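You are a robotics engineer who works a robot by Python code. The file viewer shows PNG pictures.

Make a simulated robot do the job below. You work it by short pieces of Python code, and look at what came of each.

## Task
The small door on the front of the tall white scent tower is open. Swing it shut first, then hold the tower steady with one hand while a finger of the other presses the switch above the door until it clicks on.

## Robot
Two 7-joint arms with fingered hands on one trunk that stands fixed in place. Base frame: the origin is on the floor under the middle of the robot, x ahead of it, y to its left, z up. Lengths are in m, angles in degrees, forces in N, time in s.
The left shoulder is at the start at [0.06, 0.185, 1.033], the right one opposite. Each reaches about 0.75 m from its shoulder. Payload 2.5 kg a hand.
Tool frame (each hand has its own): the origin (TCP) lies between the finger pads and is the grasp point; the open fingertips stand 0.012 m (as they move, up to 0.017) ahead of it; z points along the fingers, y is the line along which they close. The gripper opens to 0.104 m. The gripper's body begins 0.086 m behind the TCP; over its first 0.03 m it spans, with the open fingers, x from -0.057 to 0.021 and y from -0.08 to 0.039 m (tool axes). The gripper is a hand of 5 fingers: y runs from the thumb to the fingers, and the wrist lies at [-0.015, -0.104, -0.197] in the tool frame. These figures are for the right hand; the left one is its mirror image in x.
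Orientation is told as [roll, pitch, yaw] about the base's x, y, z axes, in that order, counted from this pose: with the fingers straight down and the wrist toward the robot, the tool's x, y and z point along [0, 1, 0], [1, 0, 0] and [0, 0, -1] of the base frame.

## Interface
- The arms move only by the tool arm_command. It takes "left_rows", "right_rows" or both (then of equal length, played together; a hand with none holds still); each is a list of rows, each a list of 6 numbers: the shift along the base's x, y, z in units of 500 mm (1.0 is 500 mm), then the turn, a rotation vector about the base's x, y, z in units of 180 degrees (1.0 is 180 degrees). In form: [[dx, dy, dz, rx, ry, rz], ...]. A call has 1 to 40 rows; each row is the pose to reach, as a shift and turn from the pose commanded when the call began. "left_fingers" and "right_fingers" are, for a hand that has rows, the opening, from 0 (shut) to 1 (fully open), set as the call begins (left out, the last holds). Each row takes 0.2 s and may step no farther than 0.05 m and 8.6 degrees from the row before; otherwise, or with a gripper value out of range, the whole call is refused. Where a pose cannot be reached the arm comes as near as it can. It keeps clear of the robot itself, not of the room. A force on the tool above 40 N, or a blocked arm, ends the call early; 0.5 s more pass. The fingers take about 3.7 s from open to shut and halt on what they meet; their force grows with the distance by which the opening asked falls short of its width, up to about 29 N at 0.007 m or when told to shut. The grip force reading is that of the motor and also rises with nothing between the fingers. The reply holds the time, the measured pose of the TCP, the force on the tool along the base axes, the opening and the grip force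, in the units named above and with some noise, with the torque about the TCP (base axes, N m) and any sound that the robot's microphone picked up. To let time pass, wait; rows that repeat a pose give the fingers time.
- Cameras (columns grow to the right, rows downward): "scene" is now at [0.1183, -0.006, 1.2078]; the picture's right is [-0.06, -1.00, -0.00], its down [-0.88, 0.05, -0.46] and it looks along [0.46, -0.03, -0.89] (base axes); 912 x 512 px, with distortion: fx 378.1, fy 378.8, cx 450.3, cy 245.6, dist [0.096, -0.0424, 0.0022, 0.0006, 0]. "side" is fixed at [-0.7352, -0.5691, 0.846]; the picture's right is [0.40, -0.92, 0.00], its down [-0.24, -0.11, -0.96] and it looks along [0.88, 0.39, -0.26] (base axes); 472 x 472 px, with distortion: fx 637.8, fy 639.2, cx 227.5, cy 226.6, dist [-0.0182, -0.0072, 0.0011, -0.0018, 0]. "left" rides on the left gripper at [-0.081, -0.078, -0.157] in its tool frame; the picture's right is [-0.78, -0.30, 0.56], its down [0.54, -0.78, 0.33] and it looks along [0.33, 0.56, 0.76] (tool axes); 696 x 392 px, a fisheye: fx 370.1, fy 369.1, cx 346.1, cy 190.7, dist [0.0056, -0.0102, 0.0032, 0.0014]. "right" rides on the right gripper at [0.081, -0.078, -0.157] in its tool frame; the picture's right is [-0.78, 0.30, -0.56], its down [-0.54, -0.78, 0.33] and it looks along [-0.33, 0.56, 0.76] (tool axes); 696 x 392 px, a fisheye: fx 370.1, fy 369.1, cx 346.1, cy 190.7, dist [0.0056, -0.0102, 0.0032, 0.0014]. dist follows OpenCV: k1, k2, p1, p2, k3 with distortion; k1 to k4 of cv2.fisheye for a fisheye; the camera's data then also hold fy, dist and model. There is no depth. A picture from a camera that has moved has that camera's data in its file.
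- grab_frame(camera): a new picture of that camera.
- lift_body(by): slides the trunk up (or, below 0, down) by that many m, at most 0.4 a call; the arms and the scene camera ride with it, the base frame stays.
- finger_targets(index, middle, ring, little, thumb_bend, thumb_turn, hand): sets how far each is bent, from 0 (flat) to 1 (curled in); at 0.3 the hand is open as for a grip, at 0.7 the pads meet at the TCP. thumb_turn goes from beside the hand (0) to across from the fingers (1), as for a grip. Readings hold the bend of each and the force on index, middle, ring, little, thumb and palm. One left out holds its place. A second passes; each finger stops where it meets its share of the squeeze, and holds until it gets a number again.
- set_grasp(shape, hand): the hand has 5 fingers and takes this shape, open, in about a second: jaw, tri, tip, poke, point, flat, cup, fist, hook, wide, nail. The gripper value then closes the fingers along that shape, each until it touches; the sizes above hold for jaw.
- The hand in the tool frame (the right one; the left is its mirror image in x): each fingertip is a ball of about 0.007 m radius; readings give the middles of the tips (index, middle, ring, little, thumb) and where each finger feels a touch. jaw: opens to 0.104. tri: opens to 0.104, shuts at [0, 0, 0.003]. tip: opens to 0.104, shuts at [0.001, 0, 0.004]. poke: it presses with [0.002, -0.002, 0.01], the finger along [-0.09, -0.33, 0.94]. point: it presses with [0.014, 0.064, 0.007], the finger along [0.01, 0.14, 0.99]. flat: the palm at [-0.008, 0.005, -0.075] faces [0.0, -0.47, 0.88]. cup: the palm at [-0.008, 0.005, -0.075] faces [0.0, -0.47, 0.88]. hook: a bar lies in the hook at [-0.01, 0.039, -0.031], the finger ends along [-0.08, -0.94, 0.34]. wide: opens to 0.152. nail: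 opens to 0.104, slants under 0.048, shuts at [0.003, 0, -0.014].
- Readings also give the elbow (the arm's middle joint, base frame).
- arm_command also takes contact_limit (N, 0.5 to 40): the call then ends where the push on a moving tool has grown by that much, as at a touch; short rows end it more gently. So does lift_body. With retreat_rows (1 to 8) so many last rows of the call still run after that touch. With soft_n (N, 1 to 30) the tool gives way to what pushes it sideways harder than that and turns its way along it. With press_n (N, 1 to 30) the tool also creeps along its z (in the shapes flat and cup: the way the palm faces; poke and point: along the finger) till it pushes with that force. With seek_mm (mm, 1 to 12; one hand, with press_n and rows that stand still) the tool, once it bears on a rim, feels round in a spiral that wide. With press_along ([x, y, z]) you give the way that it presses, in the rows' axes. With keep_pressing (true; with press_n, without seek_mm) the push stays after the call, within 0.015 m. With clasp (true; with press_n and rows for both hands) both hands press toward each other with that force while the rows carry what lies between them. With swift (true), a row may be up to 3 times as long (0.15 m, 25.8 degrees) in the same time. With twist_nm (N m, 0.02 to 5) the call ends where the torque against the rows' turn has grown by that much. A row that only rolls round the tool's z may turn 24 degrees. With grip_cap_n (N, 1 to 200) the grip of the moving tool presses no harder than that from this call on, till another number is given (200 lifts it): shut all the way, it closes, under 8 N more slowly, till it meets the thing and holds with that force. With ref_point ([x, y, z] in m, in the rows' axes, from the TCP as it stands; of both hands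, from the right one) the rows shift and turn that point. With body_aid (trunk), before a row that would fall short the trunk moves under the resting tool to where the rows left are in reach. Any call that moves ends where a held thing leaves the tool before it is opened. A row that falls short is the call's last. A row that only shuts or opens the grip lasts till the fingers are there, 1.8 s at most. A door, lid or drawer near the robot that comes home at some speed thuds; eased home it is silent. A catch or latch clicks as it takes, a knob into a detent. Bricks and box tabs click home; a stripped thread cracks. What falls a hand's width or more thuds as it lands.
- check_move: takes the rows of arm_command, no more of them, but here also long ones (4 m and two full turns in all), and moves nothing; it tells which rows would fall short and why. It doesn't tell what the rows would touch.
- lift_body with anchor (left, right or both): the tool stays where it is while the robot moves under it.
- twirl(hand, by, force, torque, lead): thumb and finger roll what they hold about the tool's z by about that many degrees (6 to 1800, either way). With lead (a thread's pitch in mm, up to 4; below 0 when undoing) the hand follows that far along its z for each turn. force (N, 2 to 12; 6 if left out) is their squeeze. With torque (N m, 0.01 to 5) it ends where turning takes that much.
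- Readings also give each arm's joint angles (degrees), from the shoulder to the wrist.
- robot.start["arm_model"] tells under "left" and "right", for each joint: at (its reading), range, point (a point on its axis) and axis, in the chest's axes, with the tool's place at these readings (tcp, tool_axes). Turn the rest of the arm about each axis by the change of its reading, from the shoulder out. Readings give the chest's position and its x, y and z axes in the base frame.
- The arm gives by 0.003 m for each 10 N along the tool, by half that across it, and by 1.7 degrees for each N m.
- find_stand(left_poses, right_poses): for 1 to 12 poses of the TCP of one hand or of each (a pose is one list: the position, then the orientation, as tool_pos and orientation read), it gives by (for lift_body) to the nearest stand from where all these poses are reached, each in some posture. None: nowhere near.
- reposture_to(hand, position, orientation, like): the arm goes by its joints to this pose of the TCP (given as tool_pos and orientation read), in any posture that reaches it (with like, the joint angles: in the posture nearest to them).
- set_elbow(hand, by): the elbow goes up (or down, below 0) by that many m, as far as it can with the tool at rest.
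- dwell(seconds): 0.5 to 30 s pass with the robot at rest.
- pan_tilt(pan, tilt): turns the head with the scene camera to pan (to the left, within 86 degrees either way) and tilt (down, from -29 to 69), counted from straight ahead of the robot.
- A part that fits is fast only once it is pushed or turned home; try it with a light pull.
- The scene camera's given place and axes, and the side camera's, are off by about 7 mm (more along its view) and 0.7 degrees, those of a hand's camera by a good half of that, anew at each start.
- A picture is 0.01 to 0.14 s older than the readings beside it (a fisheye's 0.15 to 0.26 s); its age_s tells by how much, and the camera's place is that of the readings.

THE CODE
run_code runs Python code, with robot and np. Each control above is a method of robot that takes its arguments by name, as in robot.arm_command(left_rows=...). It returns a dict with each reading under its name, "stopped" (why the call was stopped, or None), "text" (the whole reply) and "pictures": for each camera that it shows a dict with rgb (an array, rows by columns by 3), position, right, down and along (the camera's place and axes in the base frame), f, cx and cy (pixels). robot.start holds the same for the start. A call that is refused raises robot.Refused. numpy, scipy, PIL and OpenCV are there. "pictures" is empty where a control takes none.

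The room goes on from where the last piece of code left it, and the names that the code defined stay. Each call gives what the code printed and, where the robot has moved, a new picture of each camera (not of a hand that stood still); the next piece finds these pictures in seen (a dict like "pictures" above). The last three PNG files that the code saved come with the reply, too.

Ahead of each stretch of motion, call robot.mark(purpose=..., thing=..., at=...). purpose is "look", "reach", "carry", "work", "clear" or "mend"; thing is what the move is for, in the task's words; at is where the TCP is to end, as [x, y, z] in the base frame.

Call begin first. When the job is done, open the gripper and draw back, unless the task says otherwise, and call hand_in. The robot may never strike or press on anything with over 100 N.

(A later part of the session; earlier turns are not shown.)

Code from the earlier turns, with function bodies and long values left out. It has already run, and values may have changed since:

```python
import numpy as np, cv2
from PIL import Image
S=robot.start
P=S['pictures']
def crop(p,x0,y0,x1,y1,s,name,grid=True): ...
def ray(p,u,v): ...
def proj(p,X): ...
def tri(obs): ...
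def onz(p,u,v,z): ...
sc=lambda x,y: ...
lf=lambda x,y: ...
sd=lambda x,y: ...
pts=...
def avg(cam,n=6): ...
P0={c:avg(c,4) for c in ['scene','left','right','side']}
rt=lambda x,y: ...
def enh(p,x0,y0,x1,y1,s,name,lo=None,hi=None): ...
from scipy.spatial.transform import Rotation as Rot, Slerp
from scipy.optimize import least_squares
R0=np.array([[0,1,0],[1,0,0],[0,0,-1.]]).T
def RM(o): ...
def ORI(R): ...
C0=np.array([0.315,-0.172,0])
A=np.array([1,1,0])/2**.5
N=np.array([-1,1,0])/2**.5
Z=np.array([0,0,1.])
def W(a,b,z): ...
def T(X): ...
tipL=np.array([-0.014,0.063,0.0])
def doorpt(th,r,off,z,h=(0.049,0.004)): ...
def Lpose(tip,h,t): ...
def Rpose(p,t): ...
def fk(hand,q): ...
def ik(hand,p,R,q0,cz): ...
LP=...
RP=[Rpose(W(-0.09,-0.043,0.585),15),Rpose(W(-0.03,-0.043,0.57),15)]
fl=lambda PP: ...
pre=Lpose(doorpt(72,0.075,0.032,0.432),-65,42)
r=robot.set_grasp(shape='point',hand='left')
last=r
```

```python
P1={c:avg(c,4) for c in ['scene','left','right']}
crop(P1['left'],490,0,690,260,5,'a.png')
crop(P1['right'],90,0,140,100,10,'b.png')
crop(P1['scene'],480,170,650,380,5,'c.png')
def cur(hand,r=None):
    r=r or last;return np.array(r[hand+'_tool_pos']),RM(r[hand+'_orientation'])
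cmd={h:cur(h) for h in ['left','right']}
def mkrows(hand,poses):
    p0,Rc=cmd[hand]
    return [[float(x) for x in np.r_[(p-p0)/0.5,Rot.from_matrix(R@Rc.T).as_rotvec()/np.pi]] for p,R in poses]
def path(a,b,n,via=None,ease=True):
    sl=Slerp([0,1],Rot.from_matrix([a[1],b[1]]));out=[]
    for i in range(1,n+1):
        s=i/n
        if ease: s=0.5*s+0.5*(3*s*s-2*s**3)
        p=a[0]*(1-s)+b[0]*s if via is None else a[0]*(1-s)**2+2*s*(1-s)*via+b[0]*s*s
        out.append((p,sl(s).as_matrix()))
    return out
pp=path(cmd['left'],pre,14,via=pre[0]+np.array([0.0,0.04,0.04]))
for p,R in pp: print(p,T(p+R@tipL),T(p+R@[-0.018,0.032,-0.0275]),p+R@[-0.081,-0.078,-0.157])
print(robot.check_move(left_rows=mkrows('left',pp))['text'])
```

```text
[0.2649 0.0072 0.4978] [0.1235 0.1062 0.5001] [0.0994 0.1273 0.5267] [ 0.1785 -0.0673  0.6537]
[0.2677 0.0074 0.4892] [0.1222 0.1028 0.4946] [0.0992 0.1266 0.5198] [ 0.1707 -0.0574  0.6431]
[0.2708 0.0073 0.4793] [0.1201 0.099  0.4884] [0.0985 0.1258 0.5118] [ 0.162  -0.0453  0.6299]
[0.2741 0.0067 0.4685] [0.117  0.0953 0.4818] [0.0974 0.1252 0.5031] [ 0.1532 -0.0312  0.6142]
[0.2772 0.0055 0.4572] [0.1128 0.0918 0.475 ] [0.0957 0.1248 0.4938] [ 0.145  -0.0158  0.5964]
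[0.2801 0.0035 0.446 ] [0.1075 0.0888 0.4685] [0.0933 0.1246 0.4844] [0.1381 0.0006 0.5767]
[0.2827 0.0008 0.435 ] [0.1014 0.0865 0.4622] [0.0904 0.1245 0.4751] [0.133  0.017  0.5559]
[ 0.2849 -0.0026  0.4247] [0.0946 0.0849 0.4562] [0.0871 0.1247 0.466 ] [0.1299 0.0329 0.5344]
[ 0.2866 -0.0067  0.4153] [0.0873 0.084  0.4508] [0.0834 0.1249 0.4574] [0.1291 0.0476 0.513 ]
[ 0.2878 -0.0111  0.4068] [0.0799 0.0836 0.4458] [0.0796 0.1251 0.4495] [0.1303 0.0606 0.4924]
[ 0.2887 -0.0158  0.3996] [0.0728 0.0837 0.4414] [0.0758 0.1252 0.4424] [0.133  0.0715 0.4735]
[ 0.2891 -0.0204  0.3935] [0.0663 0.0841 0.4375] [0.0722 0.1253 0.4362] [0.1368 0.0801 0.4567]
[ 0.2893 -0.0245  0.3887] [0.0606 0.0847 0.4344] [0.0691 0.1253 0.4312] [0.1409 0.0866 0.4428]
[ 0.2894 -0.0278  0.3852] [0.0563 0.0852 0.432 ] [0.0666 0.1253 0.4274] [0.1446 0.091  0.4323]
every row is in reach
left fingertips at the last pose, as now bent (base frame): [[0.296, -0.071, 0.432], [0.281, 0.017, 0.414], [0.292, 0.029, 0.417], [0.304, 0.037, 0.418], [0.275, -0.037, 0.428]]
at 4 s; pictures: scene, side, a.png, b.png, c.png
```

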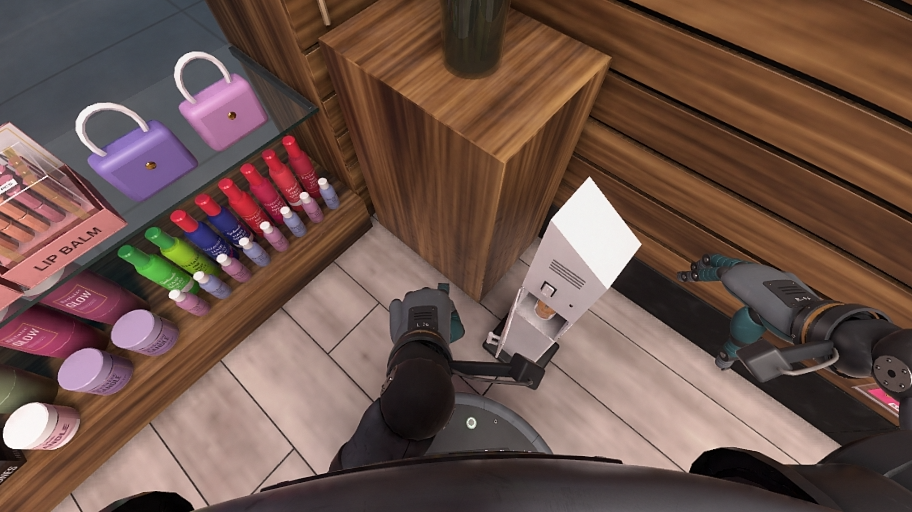

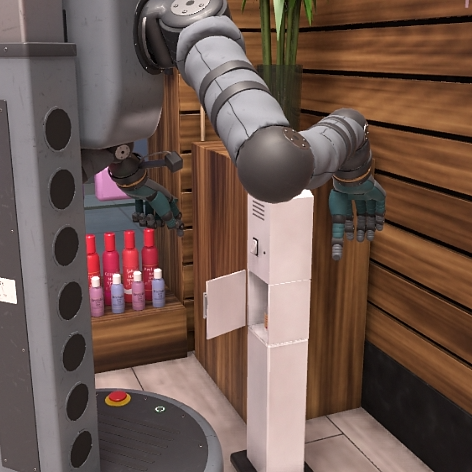

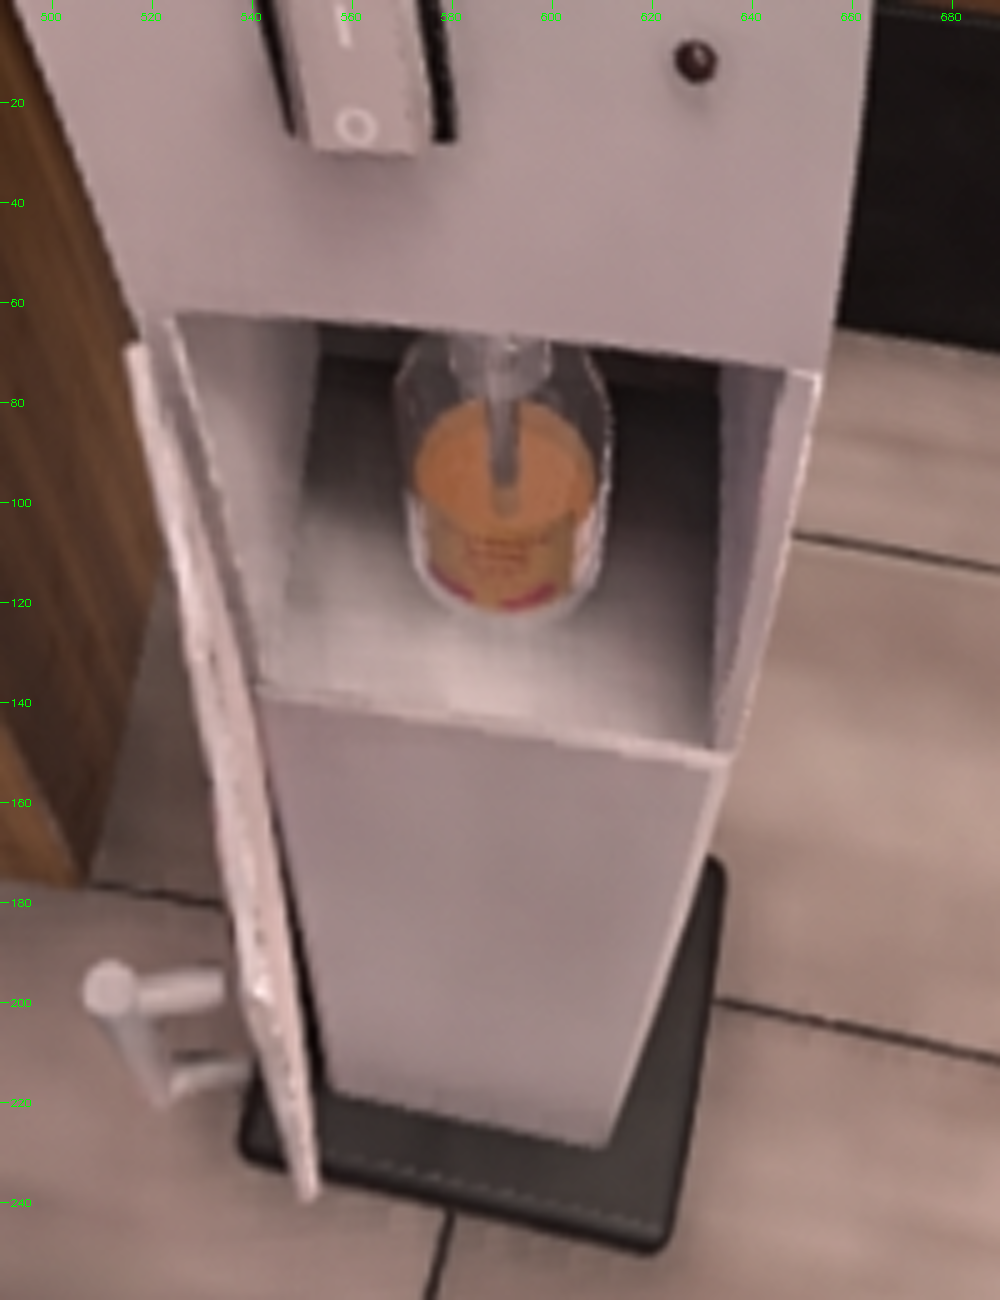

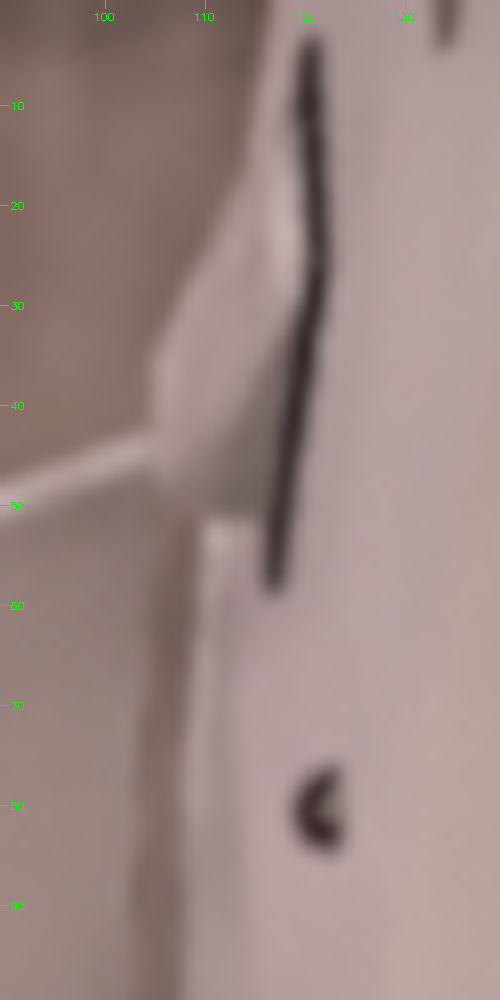

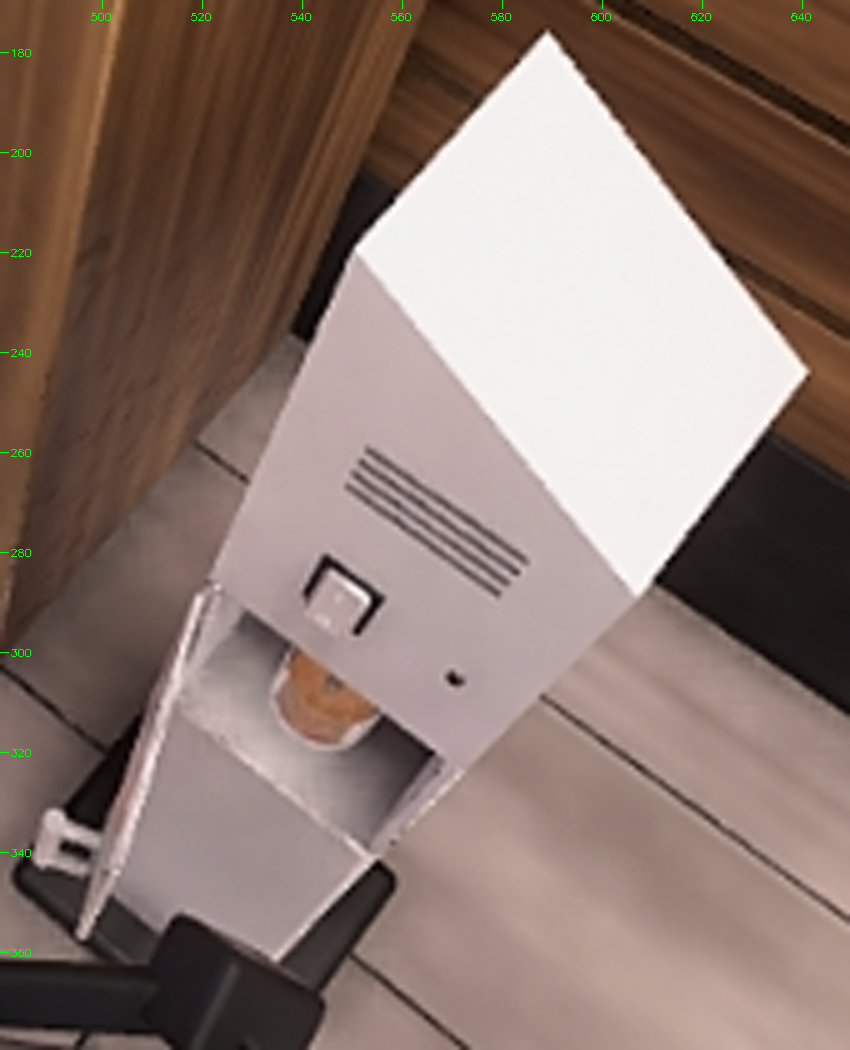

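```python
def go(hand,poses,show=True,**kw):
    global last
    r=robot.arm_command(**{hand+'_rows':mkrows(hand,poses)},**kw);last=r
    cmd[hand]=poses[-1] if r['stopped'] is None else cur(hand,r)
    other='right' if hand=='left' else 'left'
    if show: print('\n'.join(l for l in r['text'].split('\n') if not l.startswith((other,'chest','head','trunk'))))
    return r
robot.mark(purpose='reach',thing='small door of the scent tower',at=[float(x) for x in pre[0]])
r=go('left',pp)
p,R=cur('left');print(T(p+R@tipL))
```

```text
t: 7.4
left_tool_pos: [0.2921, -0.0287, 0.3859]
left_orientation: [-0.4, -48.1, -64.8]
left_ft_force: [0.7, -0.6, 0.1]
left_wrist_torque: [-0.01, -0.02, 0.0]
left_width: 0.0003
left_finger_force: 0.1
left_shape: point
left_bend: [0.29, 1.0, 1.0, 1.0, 0.99, 0.87]
left_finger forces: [0.0, 0.0, 0.1, 0.0, 0.0, 0.1]
left_fingertips: [[-0.0143, 0.0629, -0.0003], [0.0106, -0.0075, -0.0576], [0.0252, -0.0092, -0.0625], [0.037, -0.0097, -0.0661], [-0.0185, 0.0312, -0.0271]]
left_joint angles: [-5.3, 20.2, -38.4, 67.1, -35.0, 45.9, 37.5]
left_elbow: [0.0513, 0.2672, 0.6132]
left joints allow a turn about the tool's z of: [200.0, -90.0]
[0.0577 0.0827 0.4329]
at 7 s; pictures: scene, left, side
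```

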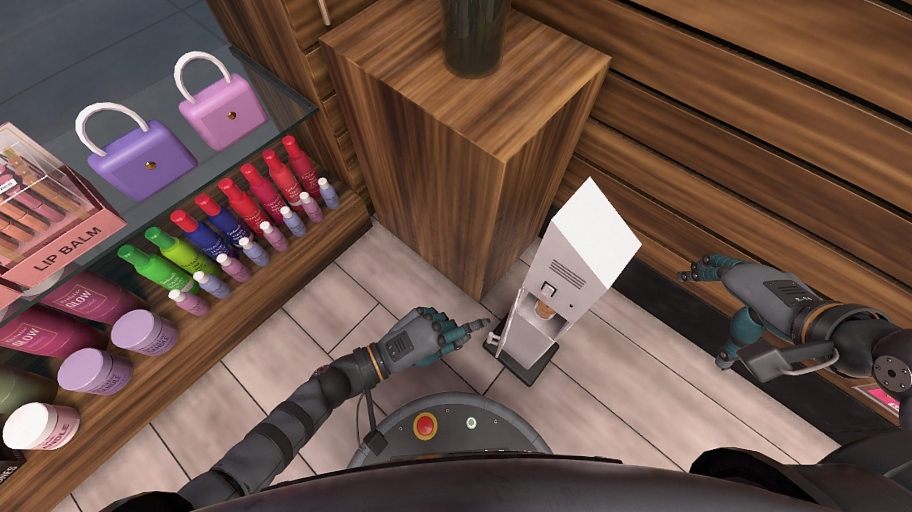

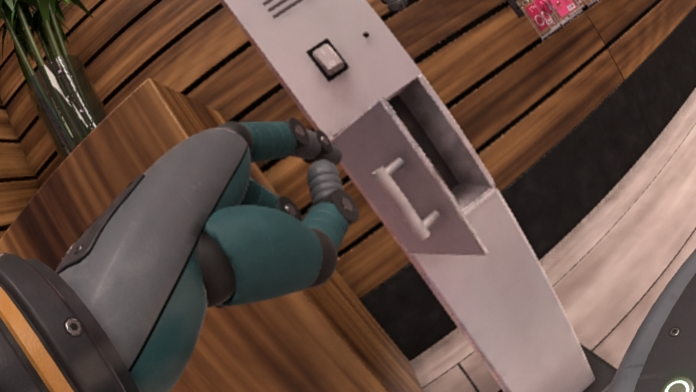

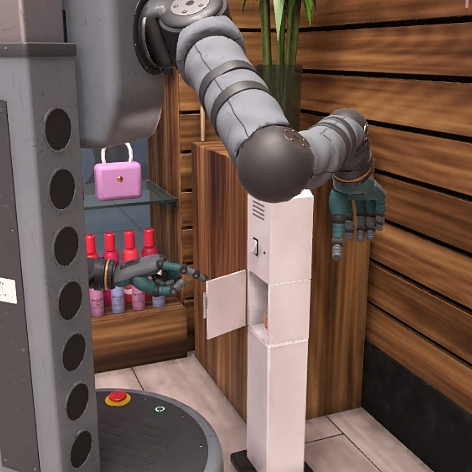

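```python
f=[robot.grab_frame(camera='left') for i in range(6)]
print(f[0].keys())
print(np.array([x['pictures']['left']['position'] for x in f]))
if 'left_tool_pos' in f[0]: print(np.array([x['left_tool_pos']+x['left_ft_force'] for x in f]))
P2={c:avg(c,4) for c in ['scene','left','side']}
p,R=cur('left');tip=p+R@tipL
for c in P2: print(c,proj(P2[c],tip))
crop(P2['left'],280,20,510,270,4,'a.png')
crop(P2['side'],170,230,280,345,8,'b.png')
crop(P2['scene'],460,270,590,390,8,'c.png')
```

```text
dict_keys(['stopped', 'text', 'taken', 'pictures'])
[[0.1461 0.0907 0.4334]
 [0.1461 0.0907 0.4334]
 [0.1461 0.0907 0.4334]
 [0.1461 0.0907 0.4334]
 [0.1461 0.0907 0.4334]
 [0.1461 0.0907 0.4334]]
scene [[484.7928 320.6019]]
left [[334.6968 156.0515]]
side [[205.8802 277.6549]]
at 7 s; pictures: a.png, b.png, c.png
```

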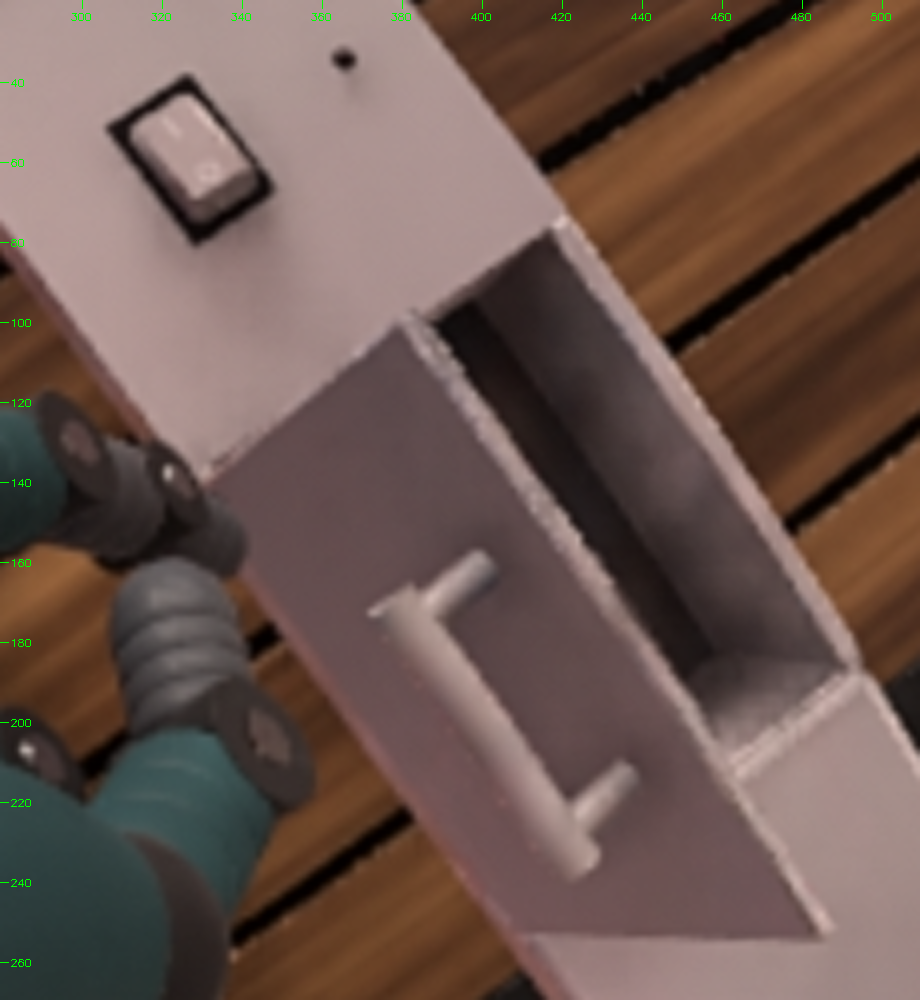

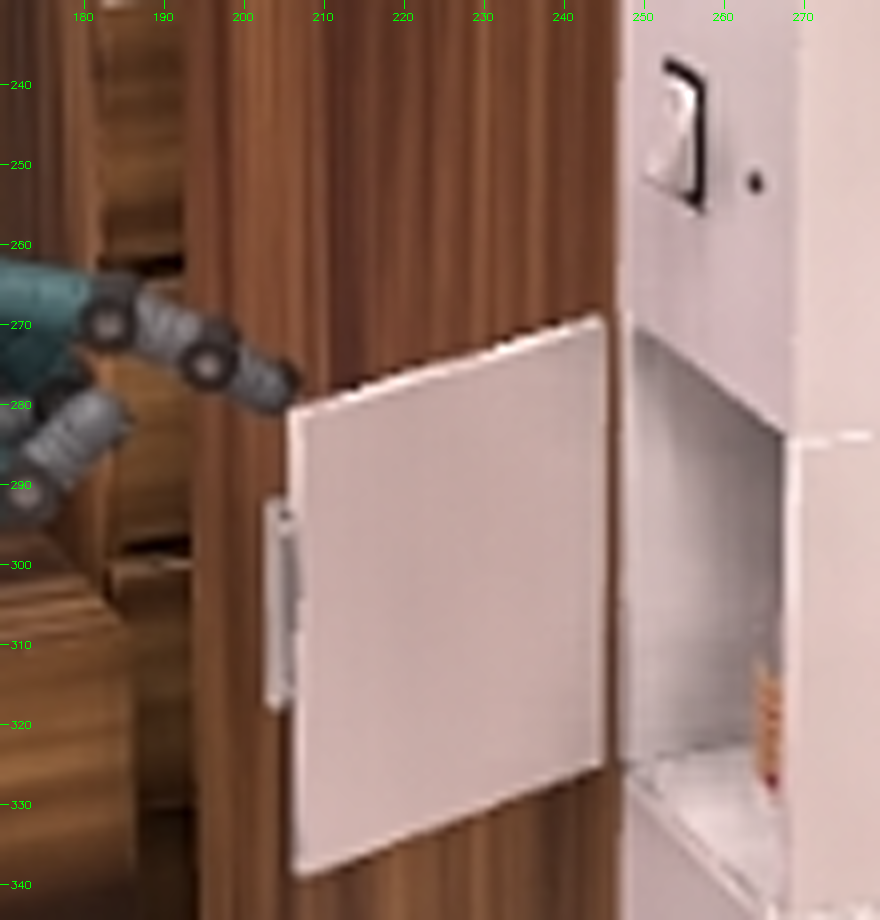

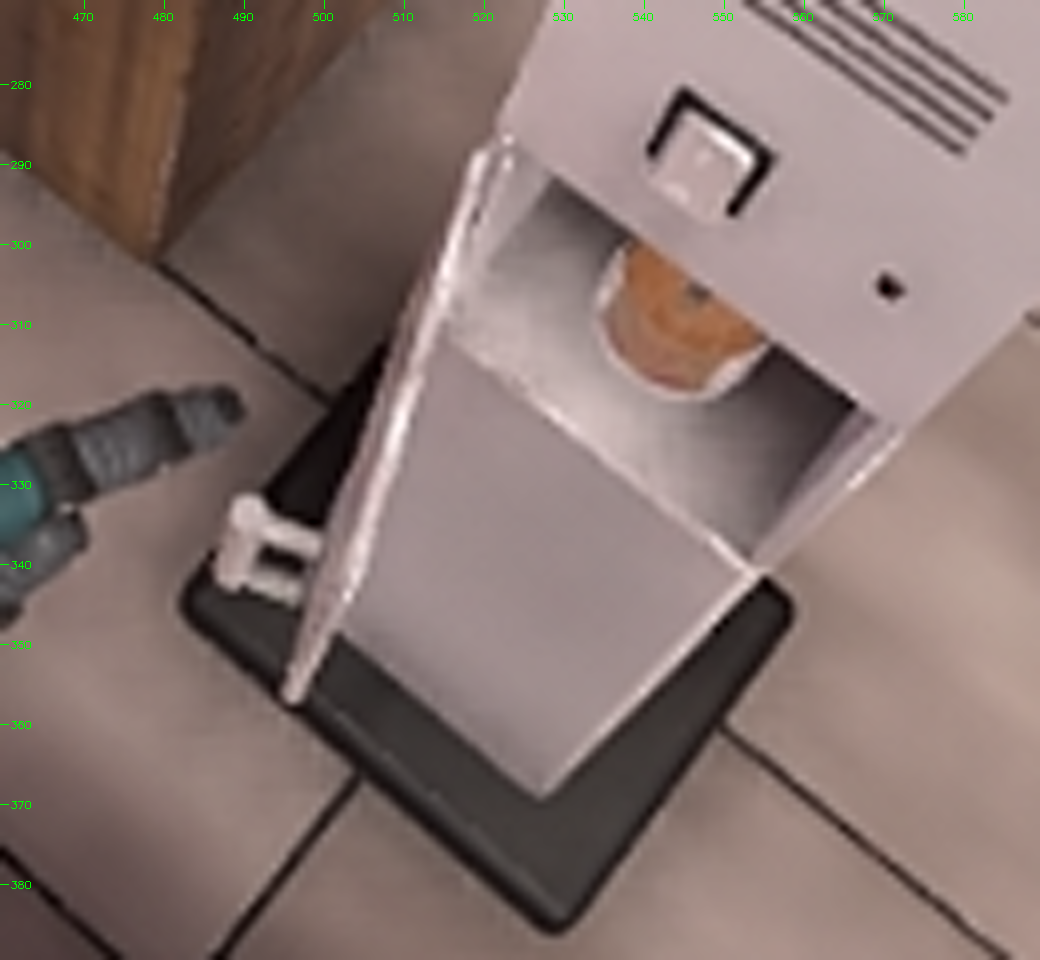

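```python
for PP_ in (P,P0,P1,P2):
    for c in PP_: PP_[c]['cam']=c
mk=lambda p,x0,y0,s:(lambda x,y:(p,x0+x/s-.5,y0+y/s-.5))
l1=mk(P1['left'],490,0,5);r1=mk(P1['right'],90,0,10);s1=mk(P1['scene'],480,170,5)
l2=mk(P2['left'],280,20,4);d2=mk(P2['side'],170,230,8);s2=mk(P2['scene'],460,270,8)
OB={'topFL':[sc(405,320),lf(63,34),sd(291,91),s1(356,249)],
'topFR':[sc(671,632),lf(696,318),sd(400,304),rt(447,612),s1(638,598)],
'topBR':[sc(838,410),sd(619,283),rt(875,551),s1(810,372)],
'topBL':[sc(588,104),sd(495,74),s1(548,30)],
'led':[sc(523,682),lf(552,574),sd(372,565),l1(696,61),s1(456,678),l2(344,59),r1(322,810),rt(420,711)],
'cavTR':[sc(541,765),lf(606,680),sd(393,727),l1(821,375),l2(567,218)],
'doorHT':[sc(286,583),lf(250,641),sd(276,649),l1(134,345),s2(481,152)],
'doorFT':[sd(83,708),rt(85,690),l2(408,318),l1(264,1005)],
'doorFB':[sd(87,997),rt(150,825),l2(826,935),l1(311,1198),s2(293,703),lf(311,1064)],
'swTL':[sc(400,563),lf(339,508),sd(316,486),l2(106,128),s2(683,87),r1(312,35)],
'swTR':[sc(456,604),lf(431,518),sd(340,499),l2(188,73),s2(776,157)],
'swBR':[l2(275,189),l1(456,142),r1(276,597),d2(704,212),s2(733,217),lf(430,588)],
'swBL':[l2(197,245),l1(288,137),s2(648,157)],
'O':[l1(356,127),l2(208,170),(P['left'],575,147.3)],
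'I':[l2(172,128),(P['left'],575.1,137.5),(P['scene'],528.1,320)],
'rockBR':[l1(414,153),l2(243,171)],
'rockBL':[l1(313,149),l2(197,199)],
'handleT':[lf(217,977),rt(116,650),sd(75,764),l1(109,987),l2(393,598),s2(246,510)],
'botFR':[rt(441,1070),lf(495,994),l1(607,1147),s2(542,798)],
}
KN=[(tip,[l2(222,545),d2(272,388),s2(220,408)])]
def corr(p,d):
    q=dict(p);Rm=np.array([p['right'],p['down'],p['along']]).T
    q['position']=p['position']+Rm@d[:3];Rn=Rm@Rot.from_rotvec(d[3:]).as_matrix()
    q['right'],q['down'],q['along']=Rn.T;return q
cams=['scene','side','left','right']
def BA(OB,KN):
    names=list(OB);X0=np.array([tri(OB[k])[0] for k in names])
    views=[]
    for o in list(OB.values())+[k[1] for k in KN]:
        for p,_,_ in o:
            if p['cam']!='side' and not any(p is v for v in views): views.append(p)
    vi={id(v):i for i,v in enumerate(views)};nv=len(views)
    sig=np.array([[.004,.004,.006]+[.007]*3]*2+[[.0025,.0025,.0035]+[.004]*3]*2)
    def f(x):
        D=x[:24].reshape(4,6);V=x[24:24+6*nv].reshape(-1,6);X=x[24+6*nv:].reshape(-1,3);res=[(D/sig).ravel(),(V/([.0008]*3+[.002]*3)).ravel()];cc={}
        def C(p):
            if id(p) not in cc: cc[id(p)]=corr(p,D[cams.index(p['cam'])]+(V[vi[id(p)]] if id(p) in vi else 0))
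            return cc[id(p)]
        for k,Xk in zip(names,X):
            for p,u,v in OB[k]: res.append((proj(C(p),Xk)[0]-[u,v])/0.6)
        for Xk,o in KN:
            for p,u,v in o: res.append((proj(C(p),Xk)[0]-[u,v])/1.2)
        return np.concatenate(res)
    s=least_squares(f,np.r_[np.zeros(24+6*nv),X0.ravel()],loss='soft_l1',x_scale=0.003,max_nfev=25)
    print('rms',np.sqrt(np.mean(s.fun**2)))
    return s.x[:24].reshape(4,6),dict(zip(names,s.x[24+6*nv:].reshape(-1,3)))
D,X=BA(OB,KN);print(D)
for k in X: print(k,T(X[k]))
```

```text
rms 0.5208349053455013
[[-0.0027 -0.0023 -0.0067  0.0012 -0.0008  0.0009]
 [ 0.0013 -0.0013 -0.0062  0.0018  0.0013 -0.002 ]
 [-0.0006 -0.001   0.0023 -0.0014  0.0039 -0.0016]
 [-0.0016  0.0013  0.0048 -0.0006  0.0002  0.0003]]
topFL [ 0.0503 -0.0014  0.6626]
topFR [-0.0496 -0.0013  0.6035]
topBR [-0.0491 -0.0874  0.6038]
topBL [ 0.051  -0.0862  0.6643]
led [-0.0293 -0.001   0.5028]
cavTR [-0.0488 -0.0022  0.447 ]
doorHT [0.0498 0.0031 0.4456]
doorFT [0.0165 0.0947 0.444 ]
doorFB [0.0162 0.0933 0.3288]
swTL [ 0.0213 -0.0011  0.5189]
swTR [ 0.     -0.0015  0.5191]
swBR [ 0.0002 -0.001   0.4867]
swBL [ 0.0211 -0.0005  0.4866]
O [0.0109 0.007  0.4969]
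I [0.0109 0.0035 0.5095]
rockBR [0.0047 0.0066 0.4925]
rockBL [0.0165 0.0073 0.4931]
handleT [0.0423 0.0877 0.4125]
botFR [-0.0485 -0.0055  0.0252]
at 7 s; pictures: none, as the robot has not moved
```

```python
H=(0.0498,0.002)
off=cur('left')[0]-cmd['left'][0];print(off)
cmd['left']=(cmd['left'][0]+np.array([0.0015,-0.0004,0.0007]),cmd['left'][1])
pp=[Lpose(doorpt(71,0.077,0.024,0.432,H),-65,42),Lpose(doorpt(70,0.079,0.016,0.431,H),-64.5,42)]
for th in np.linspace(70,8,13):
    s=(70-th)/70
    pp.append(Lpose(doorpt(th,0.08,0.009,0.431,H),-64+16*s,42-4*s))
robot.mark(purpose='work',thing='small door of the scent tower',at=[float(x) for x in Lpose(doorpt(0,0.08,0.009,0.431,H),-48,38)[0]])
r=go('left',pp,contact_limit=3.5)
p,R=cur('left');print(r['stopped'],T(p+R@tipL),T(pp[-1][0]+pp[-1][1]@tipL))
P3={c:avg(c,3) for c in ['scene','right','side']}
crop(P3['right'],40,0,240,220,5,'a.png')
crop(P3['side'],200,230,320,360,8,'b.png')
crop(P3['scene'],480,270,610,390,8,'c.png')
```

```text
[ 0.0027 -0.0009  0.0007]
t: 12.7
left_tool_pos: [0.266, -0.1373, 0.3806]
left_orientation: [0.1, -51.4, -49.9]
left_ft_force: [-0.3, 0.6, -0.9]
left_wrist_torque: [-0.05, -0.05, -0.04]
left_width: 0.0003
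left_finger_force: 0.0
left_shape: point
left_bend: [0.27, 1.0, 1.0, 1.0, 0.99, 0.87]
left_finger forces: [0.5, 0.0, 0.0, 0.0, 0.0, 0.0]
left_fingertips: [[-0.0145, 0.0625, 0.0009], [0.0106, -0.0075, -0.0576], [0.0252, -0.0092, -0.0625], [0.037, -0.0097, -0.0661], [-0.0185, 0.0312, -0.0271]]
left_touch: [[-0.011, 0.0707, 0.005], -, -, -, -]
left_joint angles: [-15.8, -4.3, -30.1, 57.8, -31.8, 42.5, 11.7]
left_elbow: [0.0048, 0.1548, 0.6102]
left joints allow a turn about the tool's z of: [210.0, -10.0]
None [-0.0274  0.0212  0.4298] [-0.0282  0.022   0.431 ]
at 13 s; pictures: scene, left, side, a.png, b.png, c.png
```

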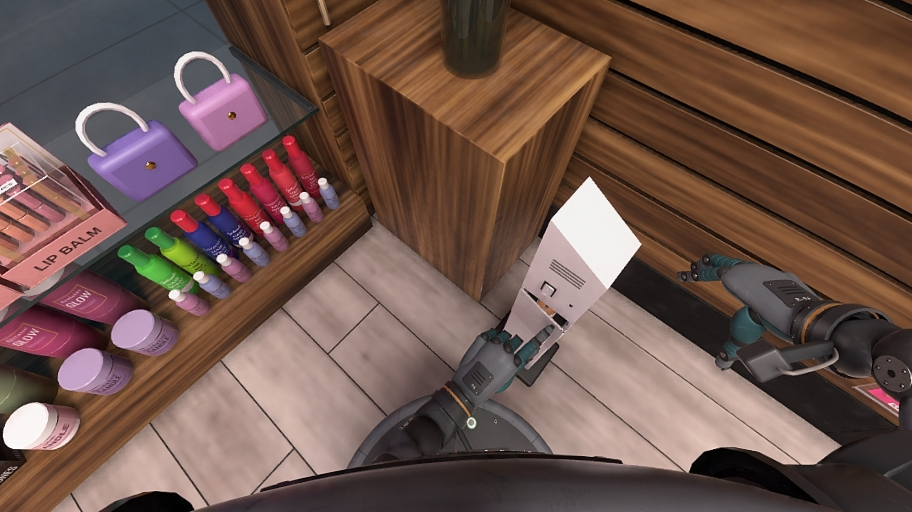

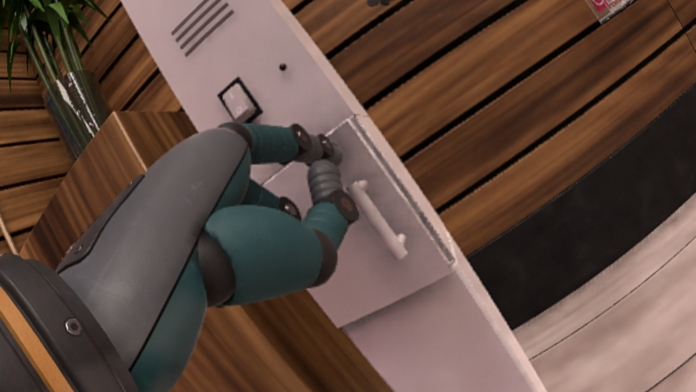

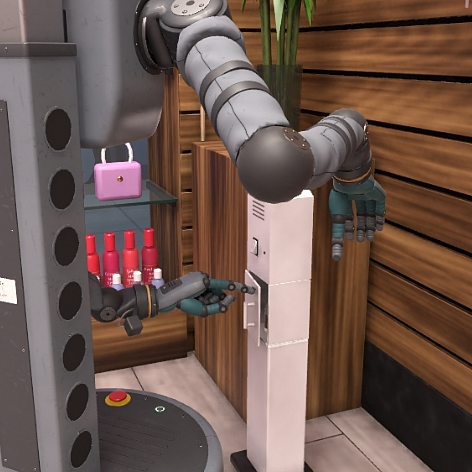

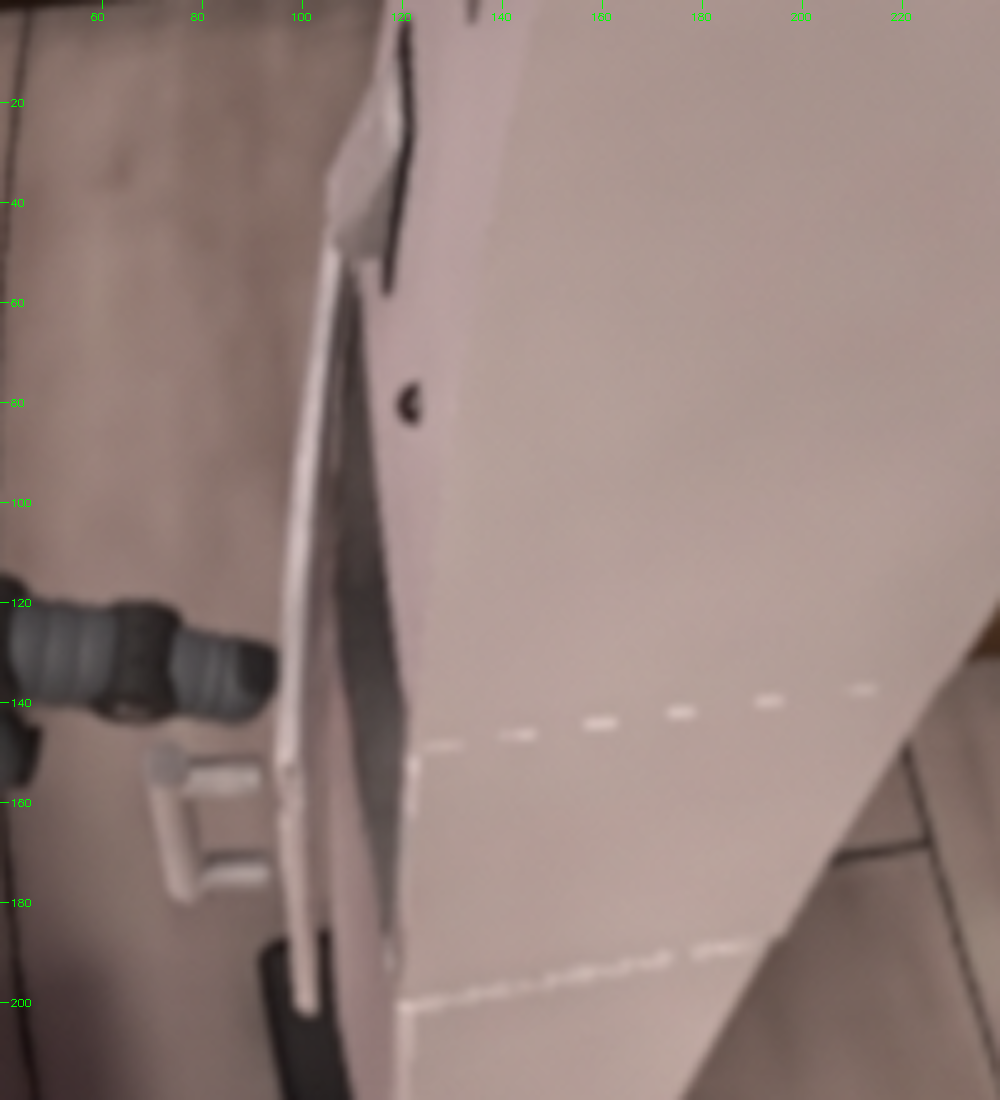

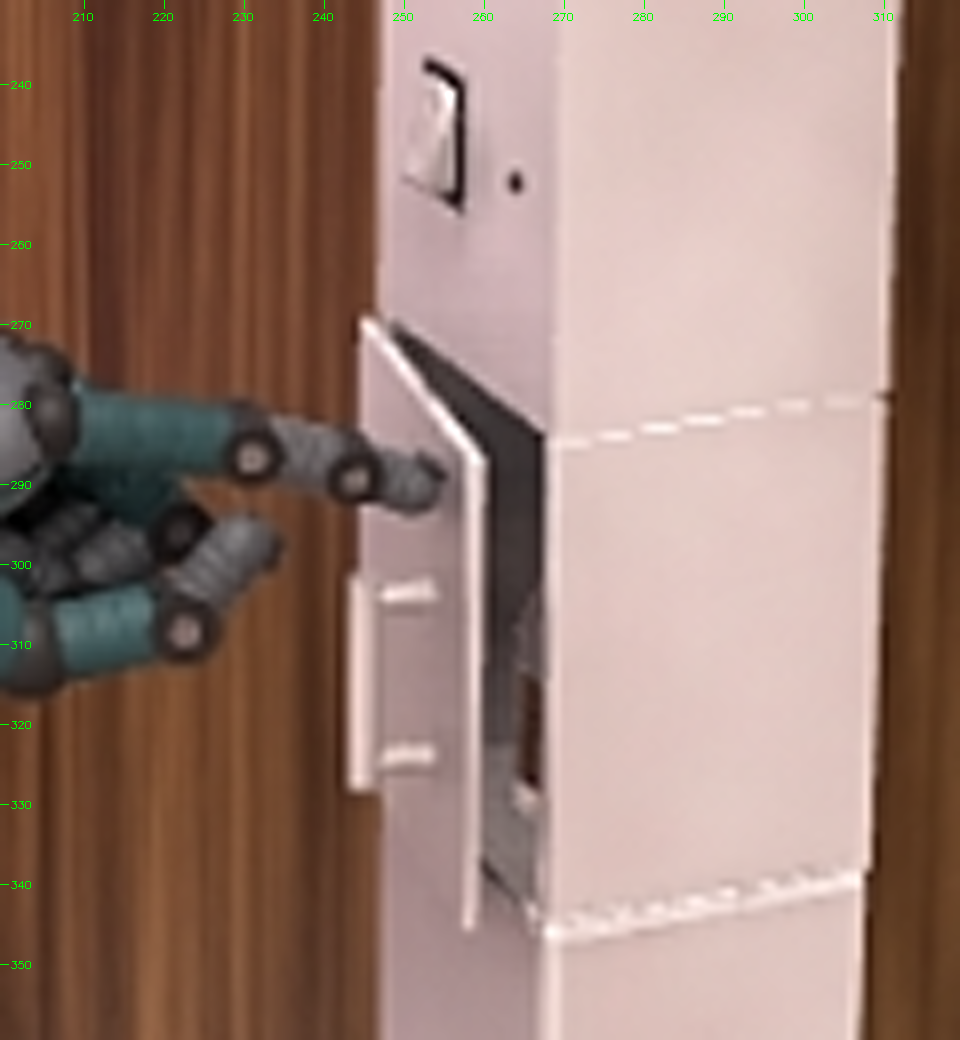

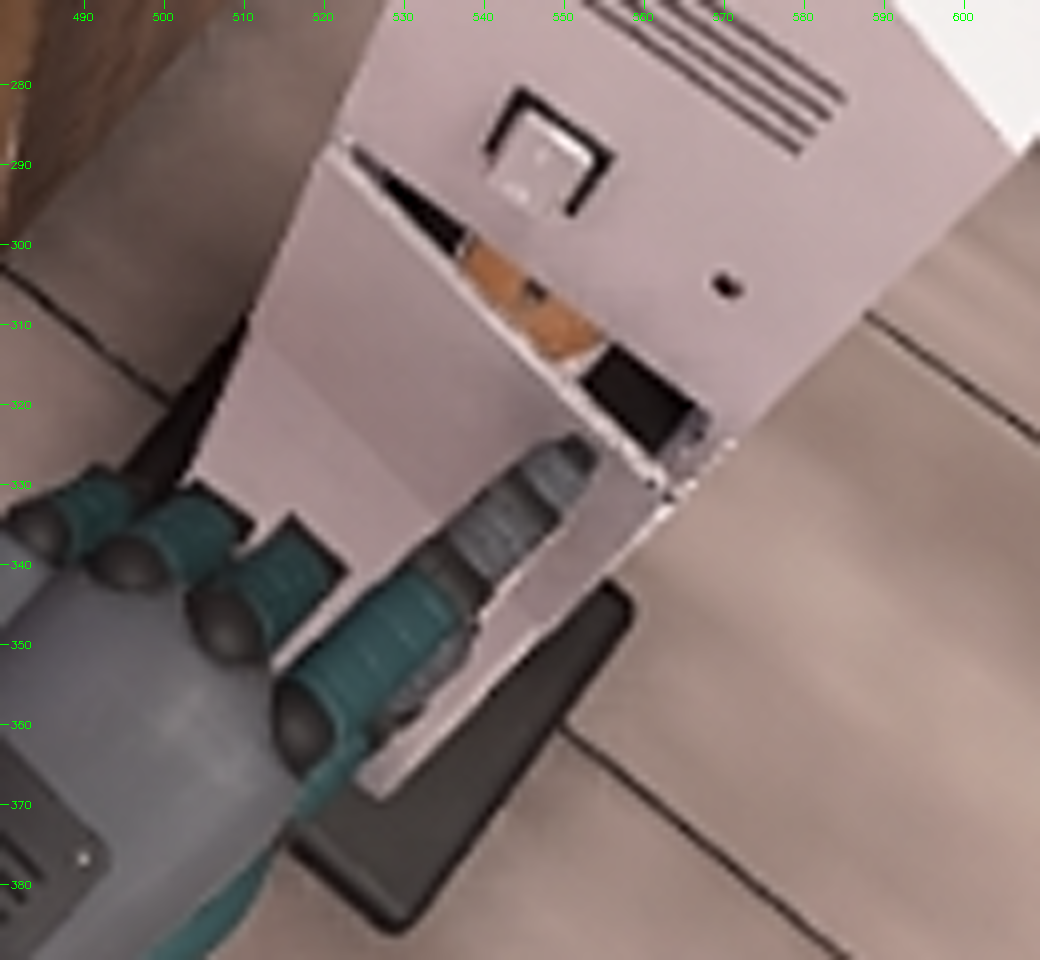

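```python
pp=[Lpose(doorpt(th,0.08,0.009,0.431,H),-49.8+1.8*(8-th)/8,38.45-0.45*(8-th)/8) for th in [6.7,5.3,4,2.9,1.9,1.1,0.4,-0.2]]
r=go('left',pp,contact_limit=2.5)
p,R=cur('left');print(r['stopped'],T(p+R@tipL),T(pp[-1][0]+pp[-1][1]@tipL))
P4={c:avg(c,3) for c in ['scene','right','side']}
crop(P4['right'],40,0,240,220,5,'a.png')
crop(P4['side'],200,230,320,360,8,'b.png')
crop(P4['scene'],480,270,610,390,8,'c.png')
```

```text
t: 14.6
left_tool_pos: [0.2708, -0.1451, 0.3823]
left_orientation: [0.0, -51.9, -48.4]
left_ft_force: [0.2, 0.1, -0.2]
left_wrist_torque: [0.05, 0.02, 0.01]
left_width: 0.0003
left_finger_force: 0.0
left_shape: point
left_bend: [0.29, 1.0, 1.0, 1.0, 0.99, 0.87]
left_finger forces: [0.1, 0.1, 0.1, 0.0, 0.0, 0.0]
left_fingertips: [[-0.0133, 0.0621, 0.0002], [0.0106, -0.0075, -0.0576], [0.0252, -0.0092, -0.0625], [0.037, -0.0097, -0.0661], [-0.0185, 0.0312, -0.0271]]
left_joint angles: [-11.5, -2.0, -40.7, 54.8, -12.6, 41.1, 0.4]
left_elbow: [0.0205, 0.1615, 0.6056]
left joints allow a turn about the tool's z of: [120.0, -10.0]
None [-0.0285  0.0123  0.4319] [-0.0302  0.0107  0.431 ]
at 15 s; pictures: scene, left, side, a.png, b.png, c.png
```

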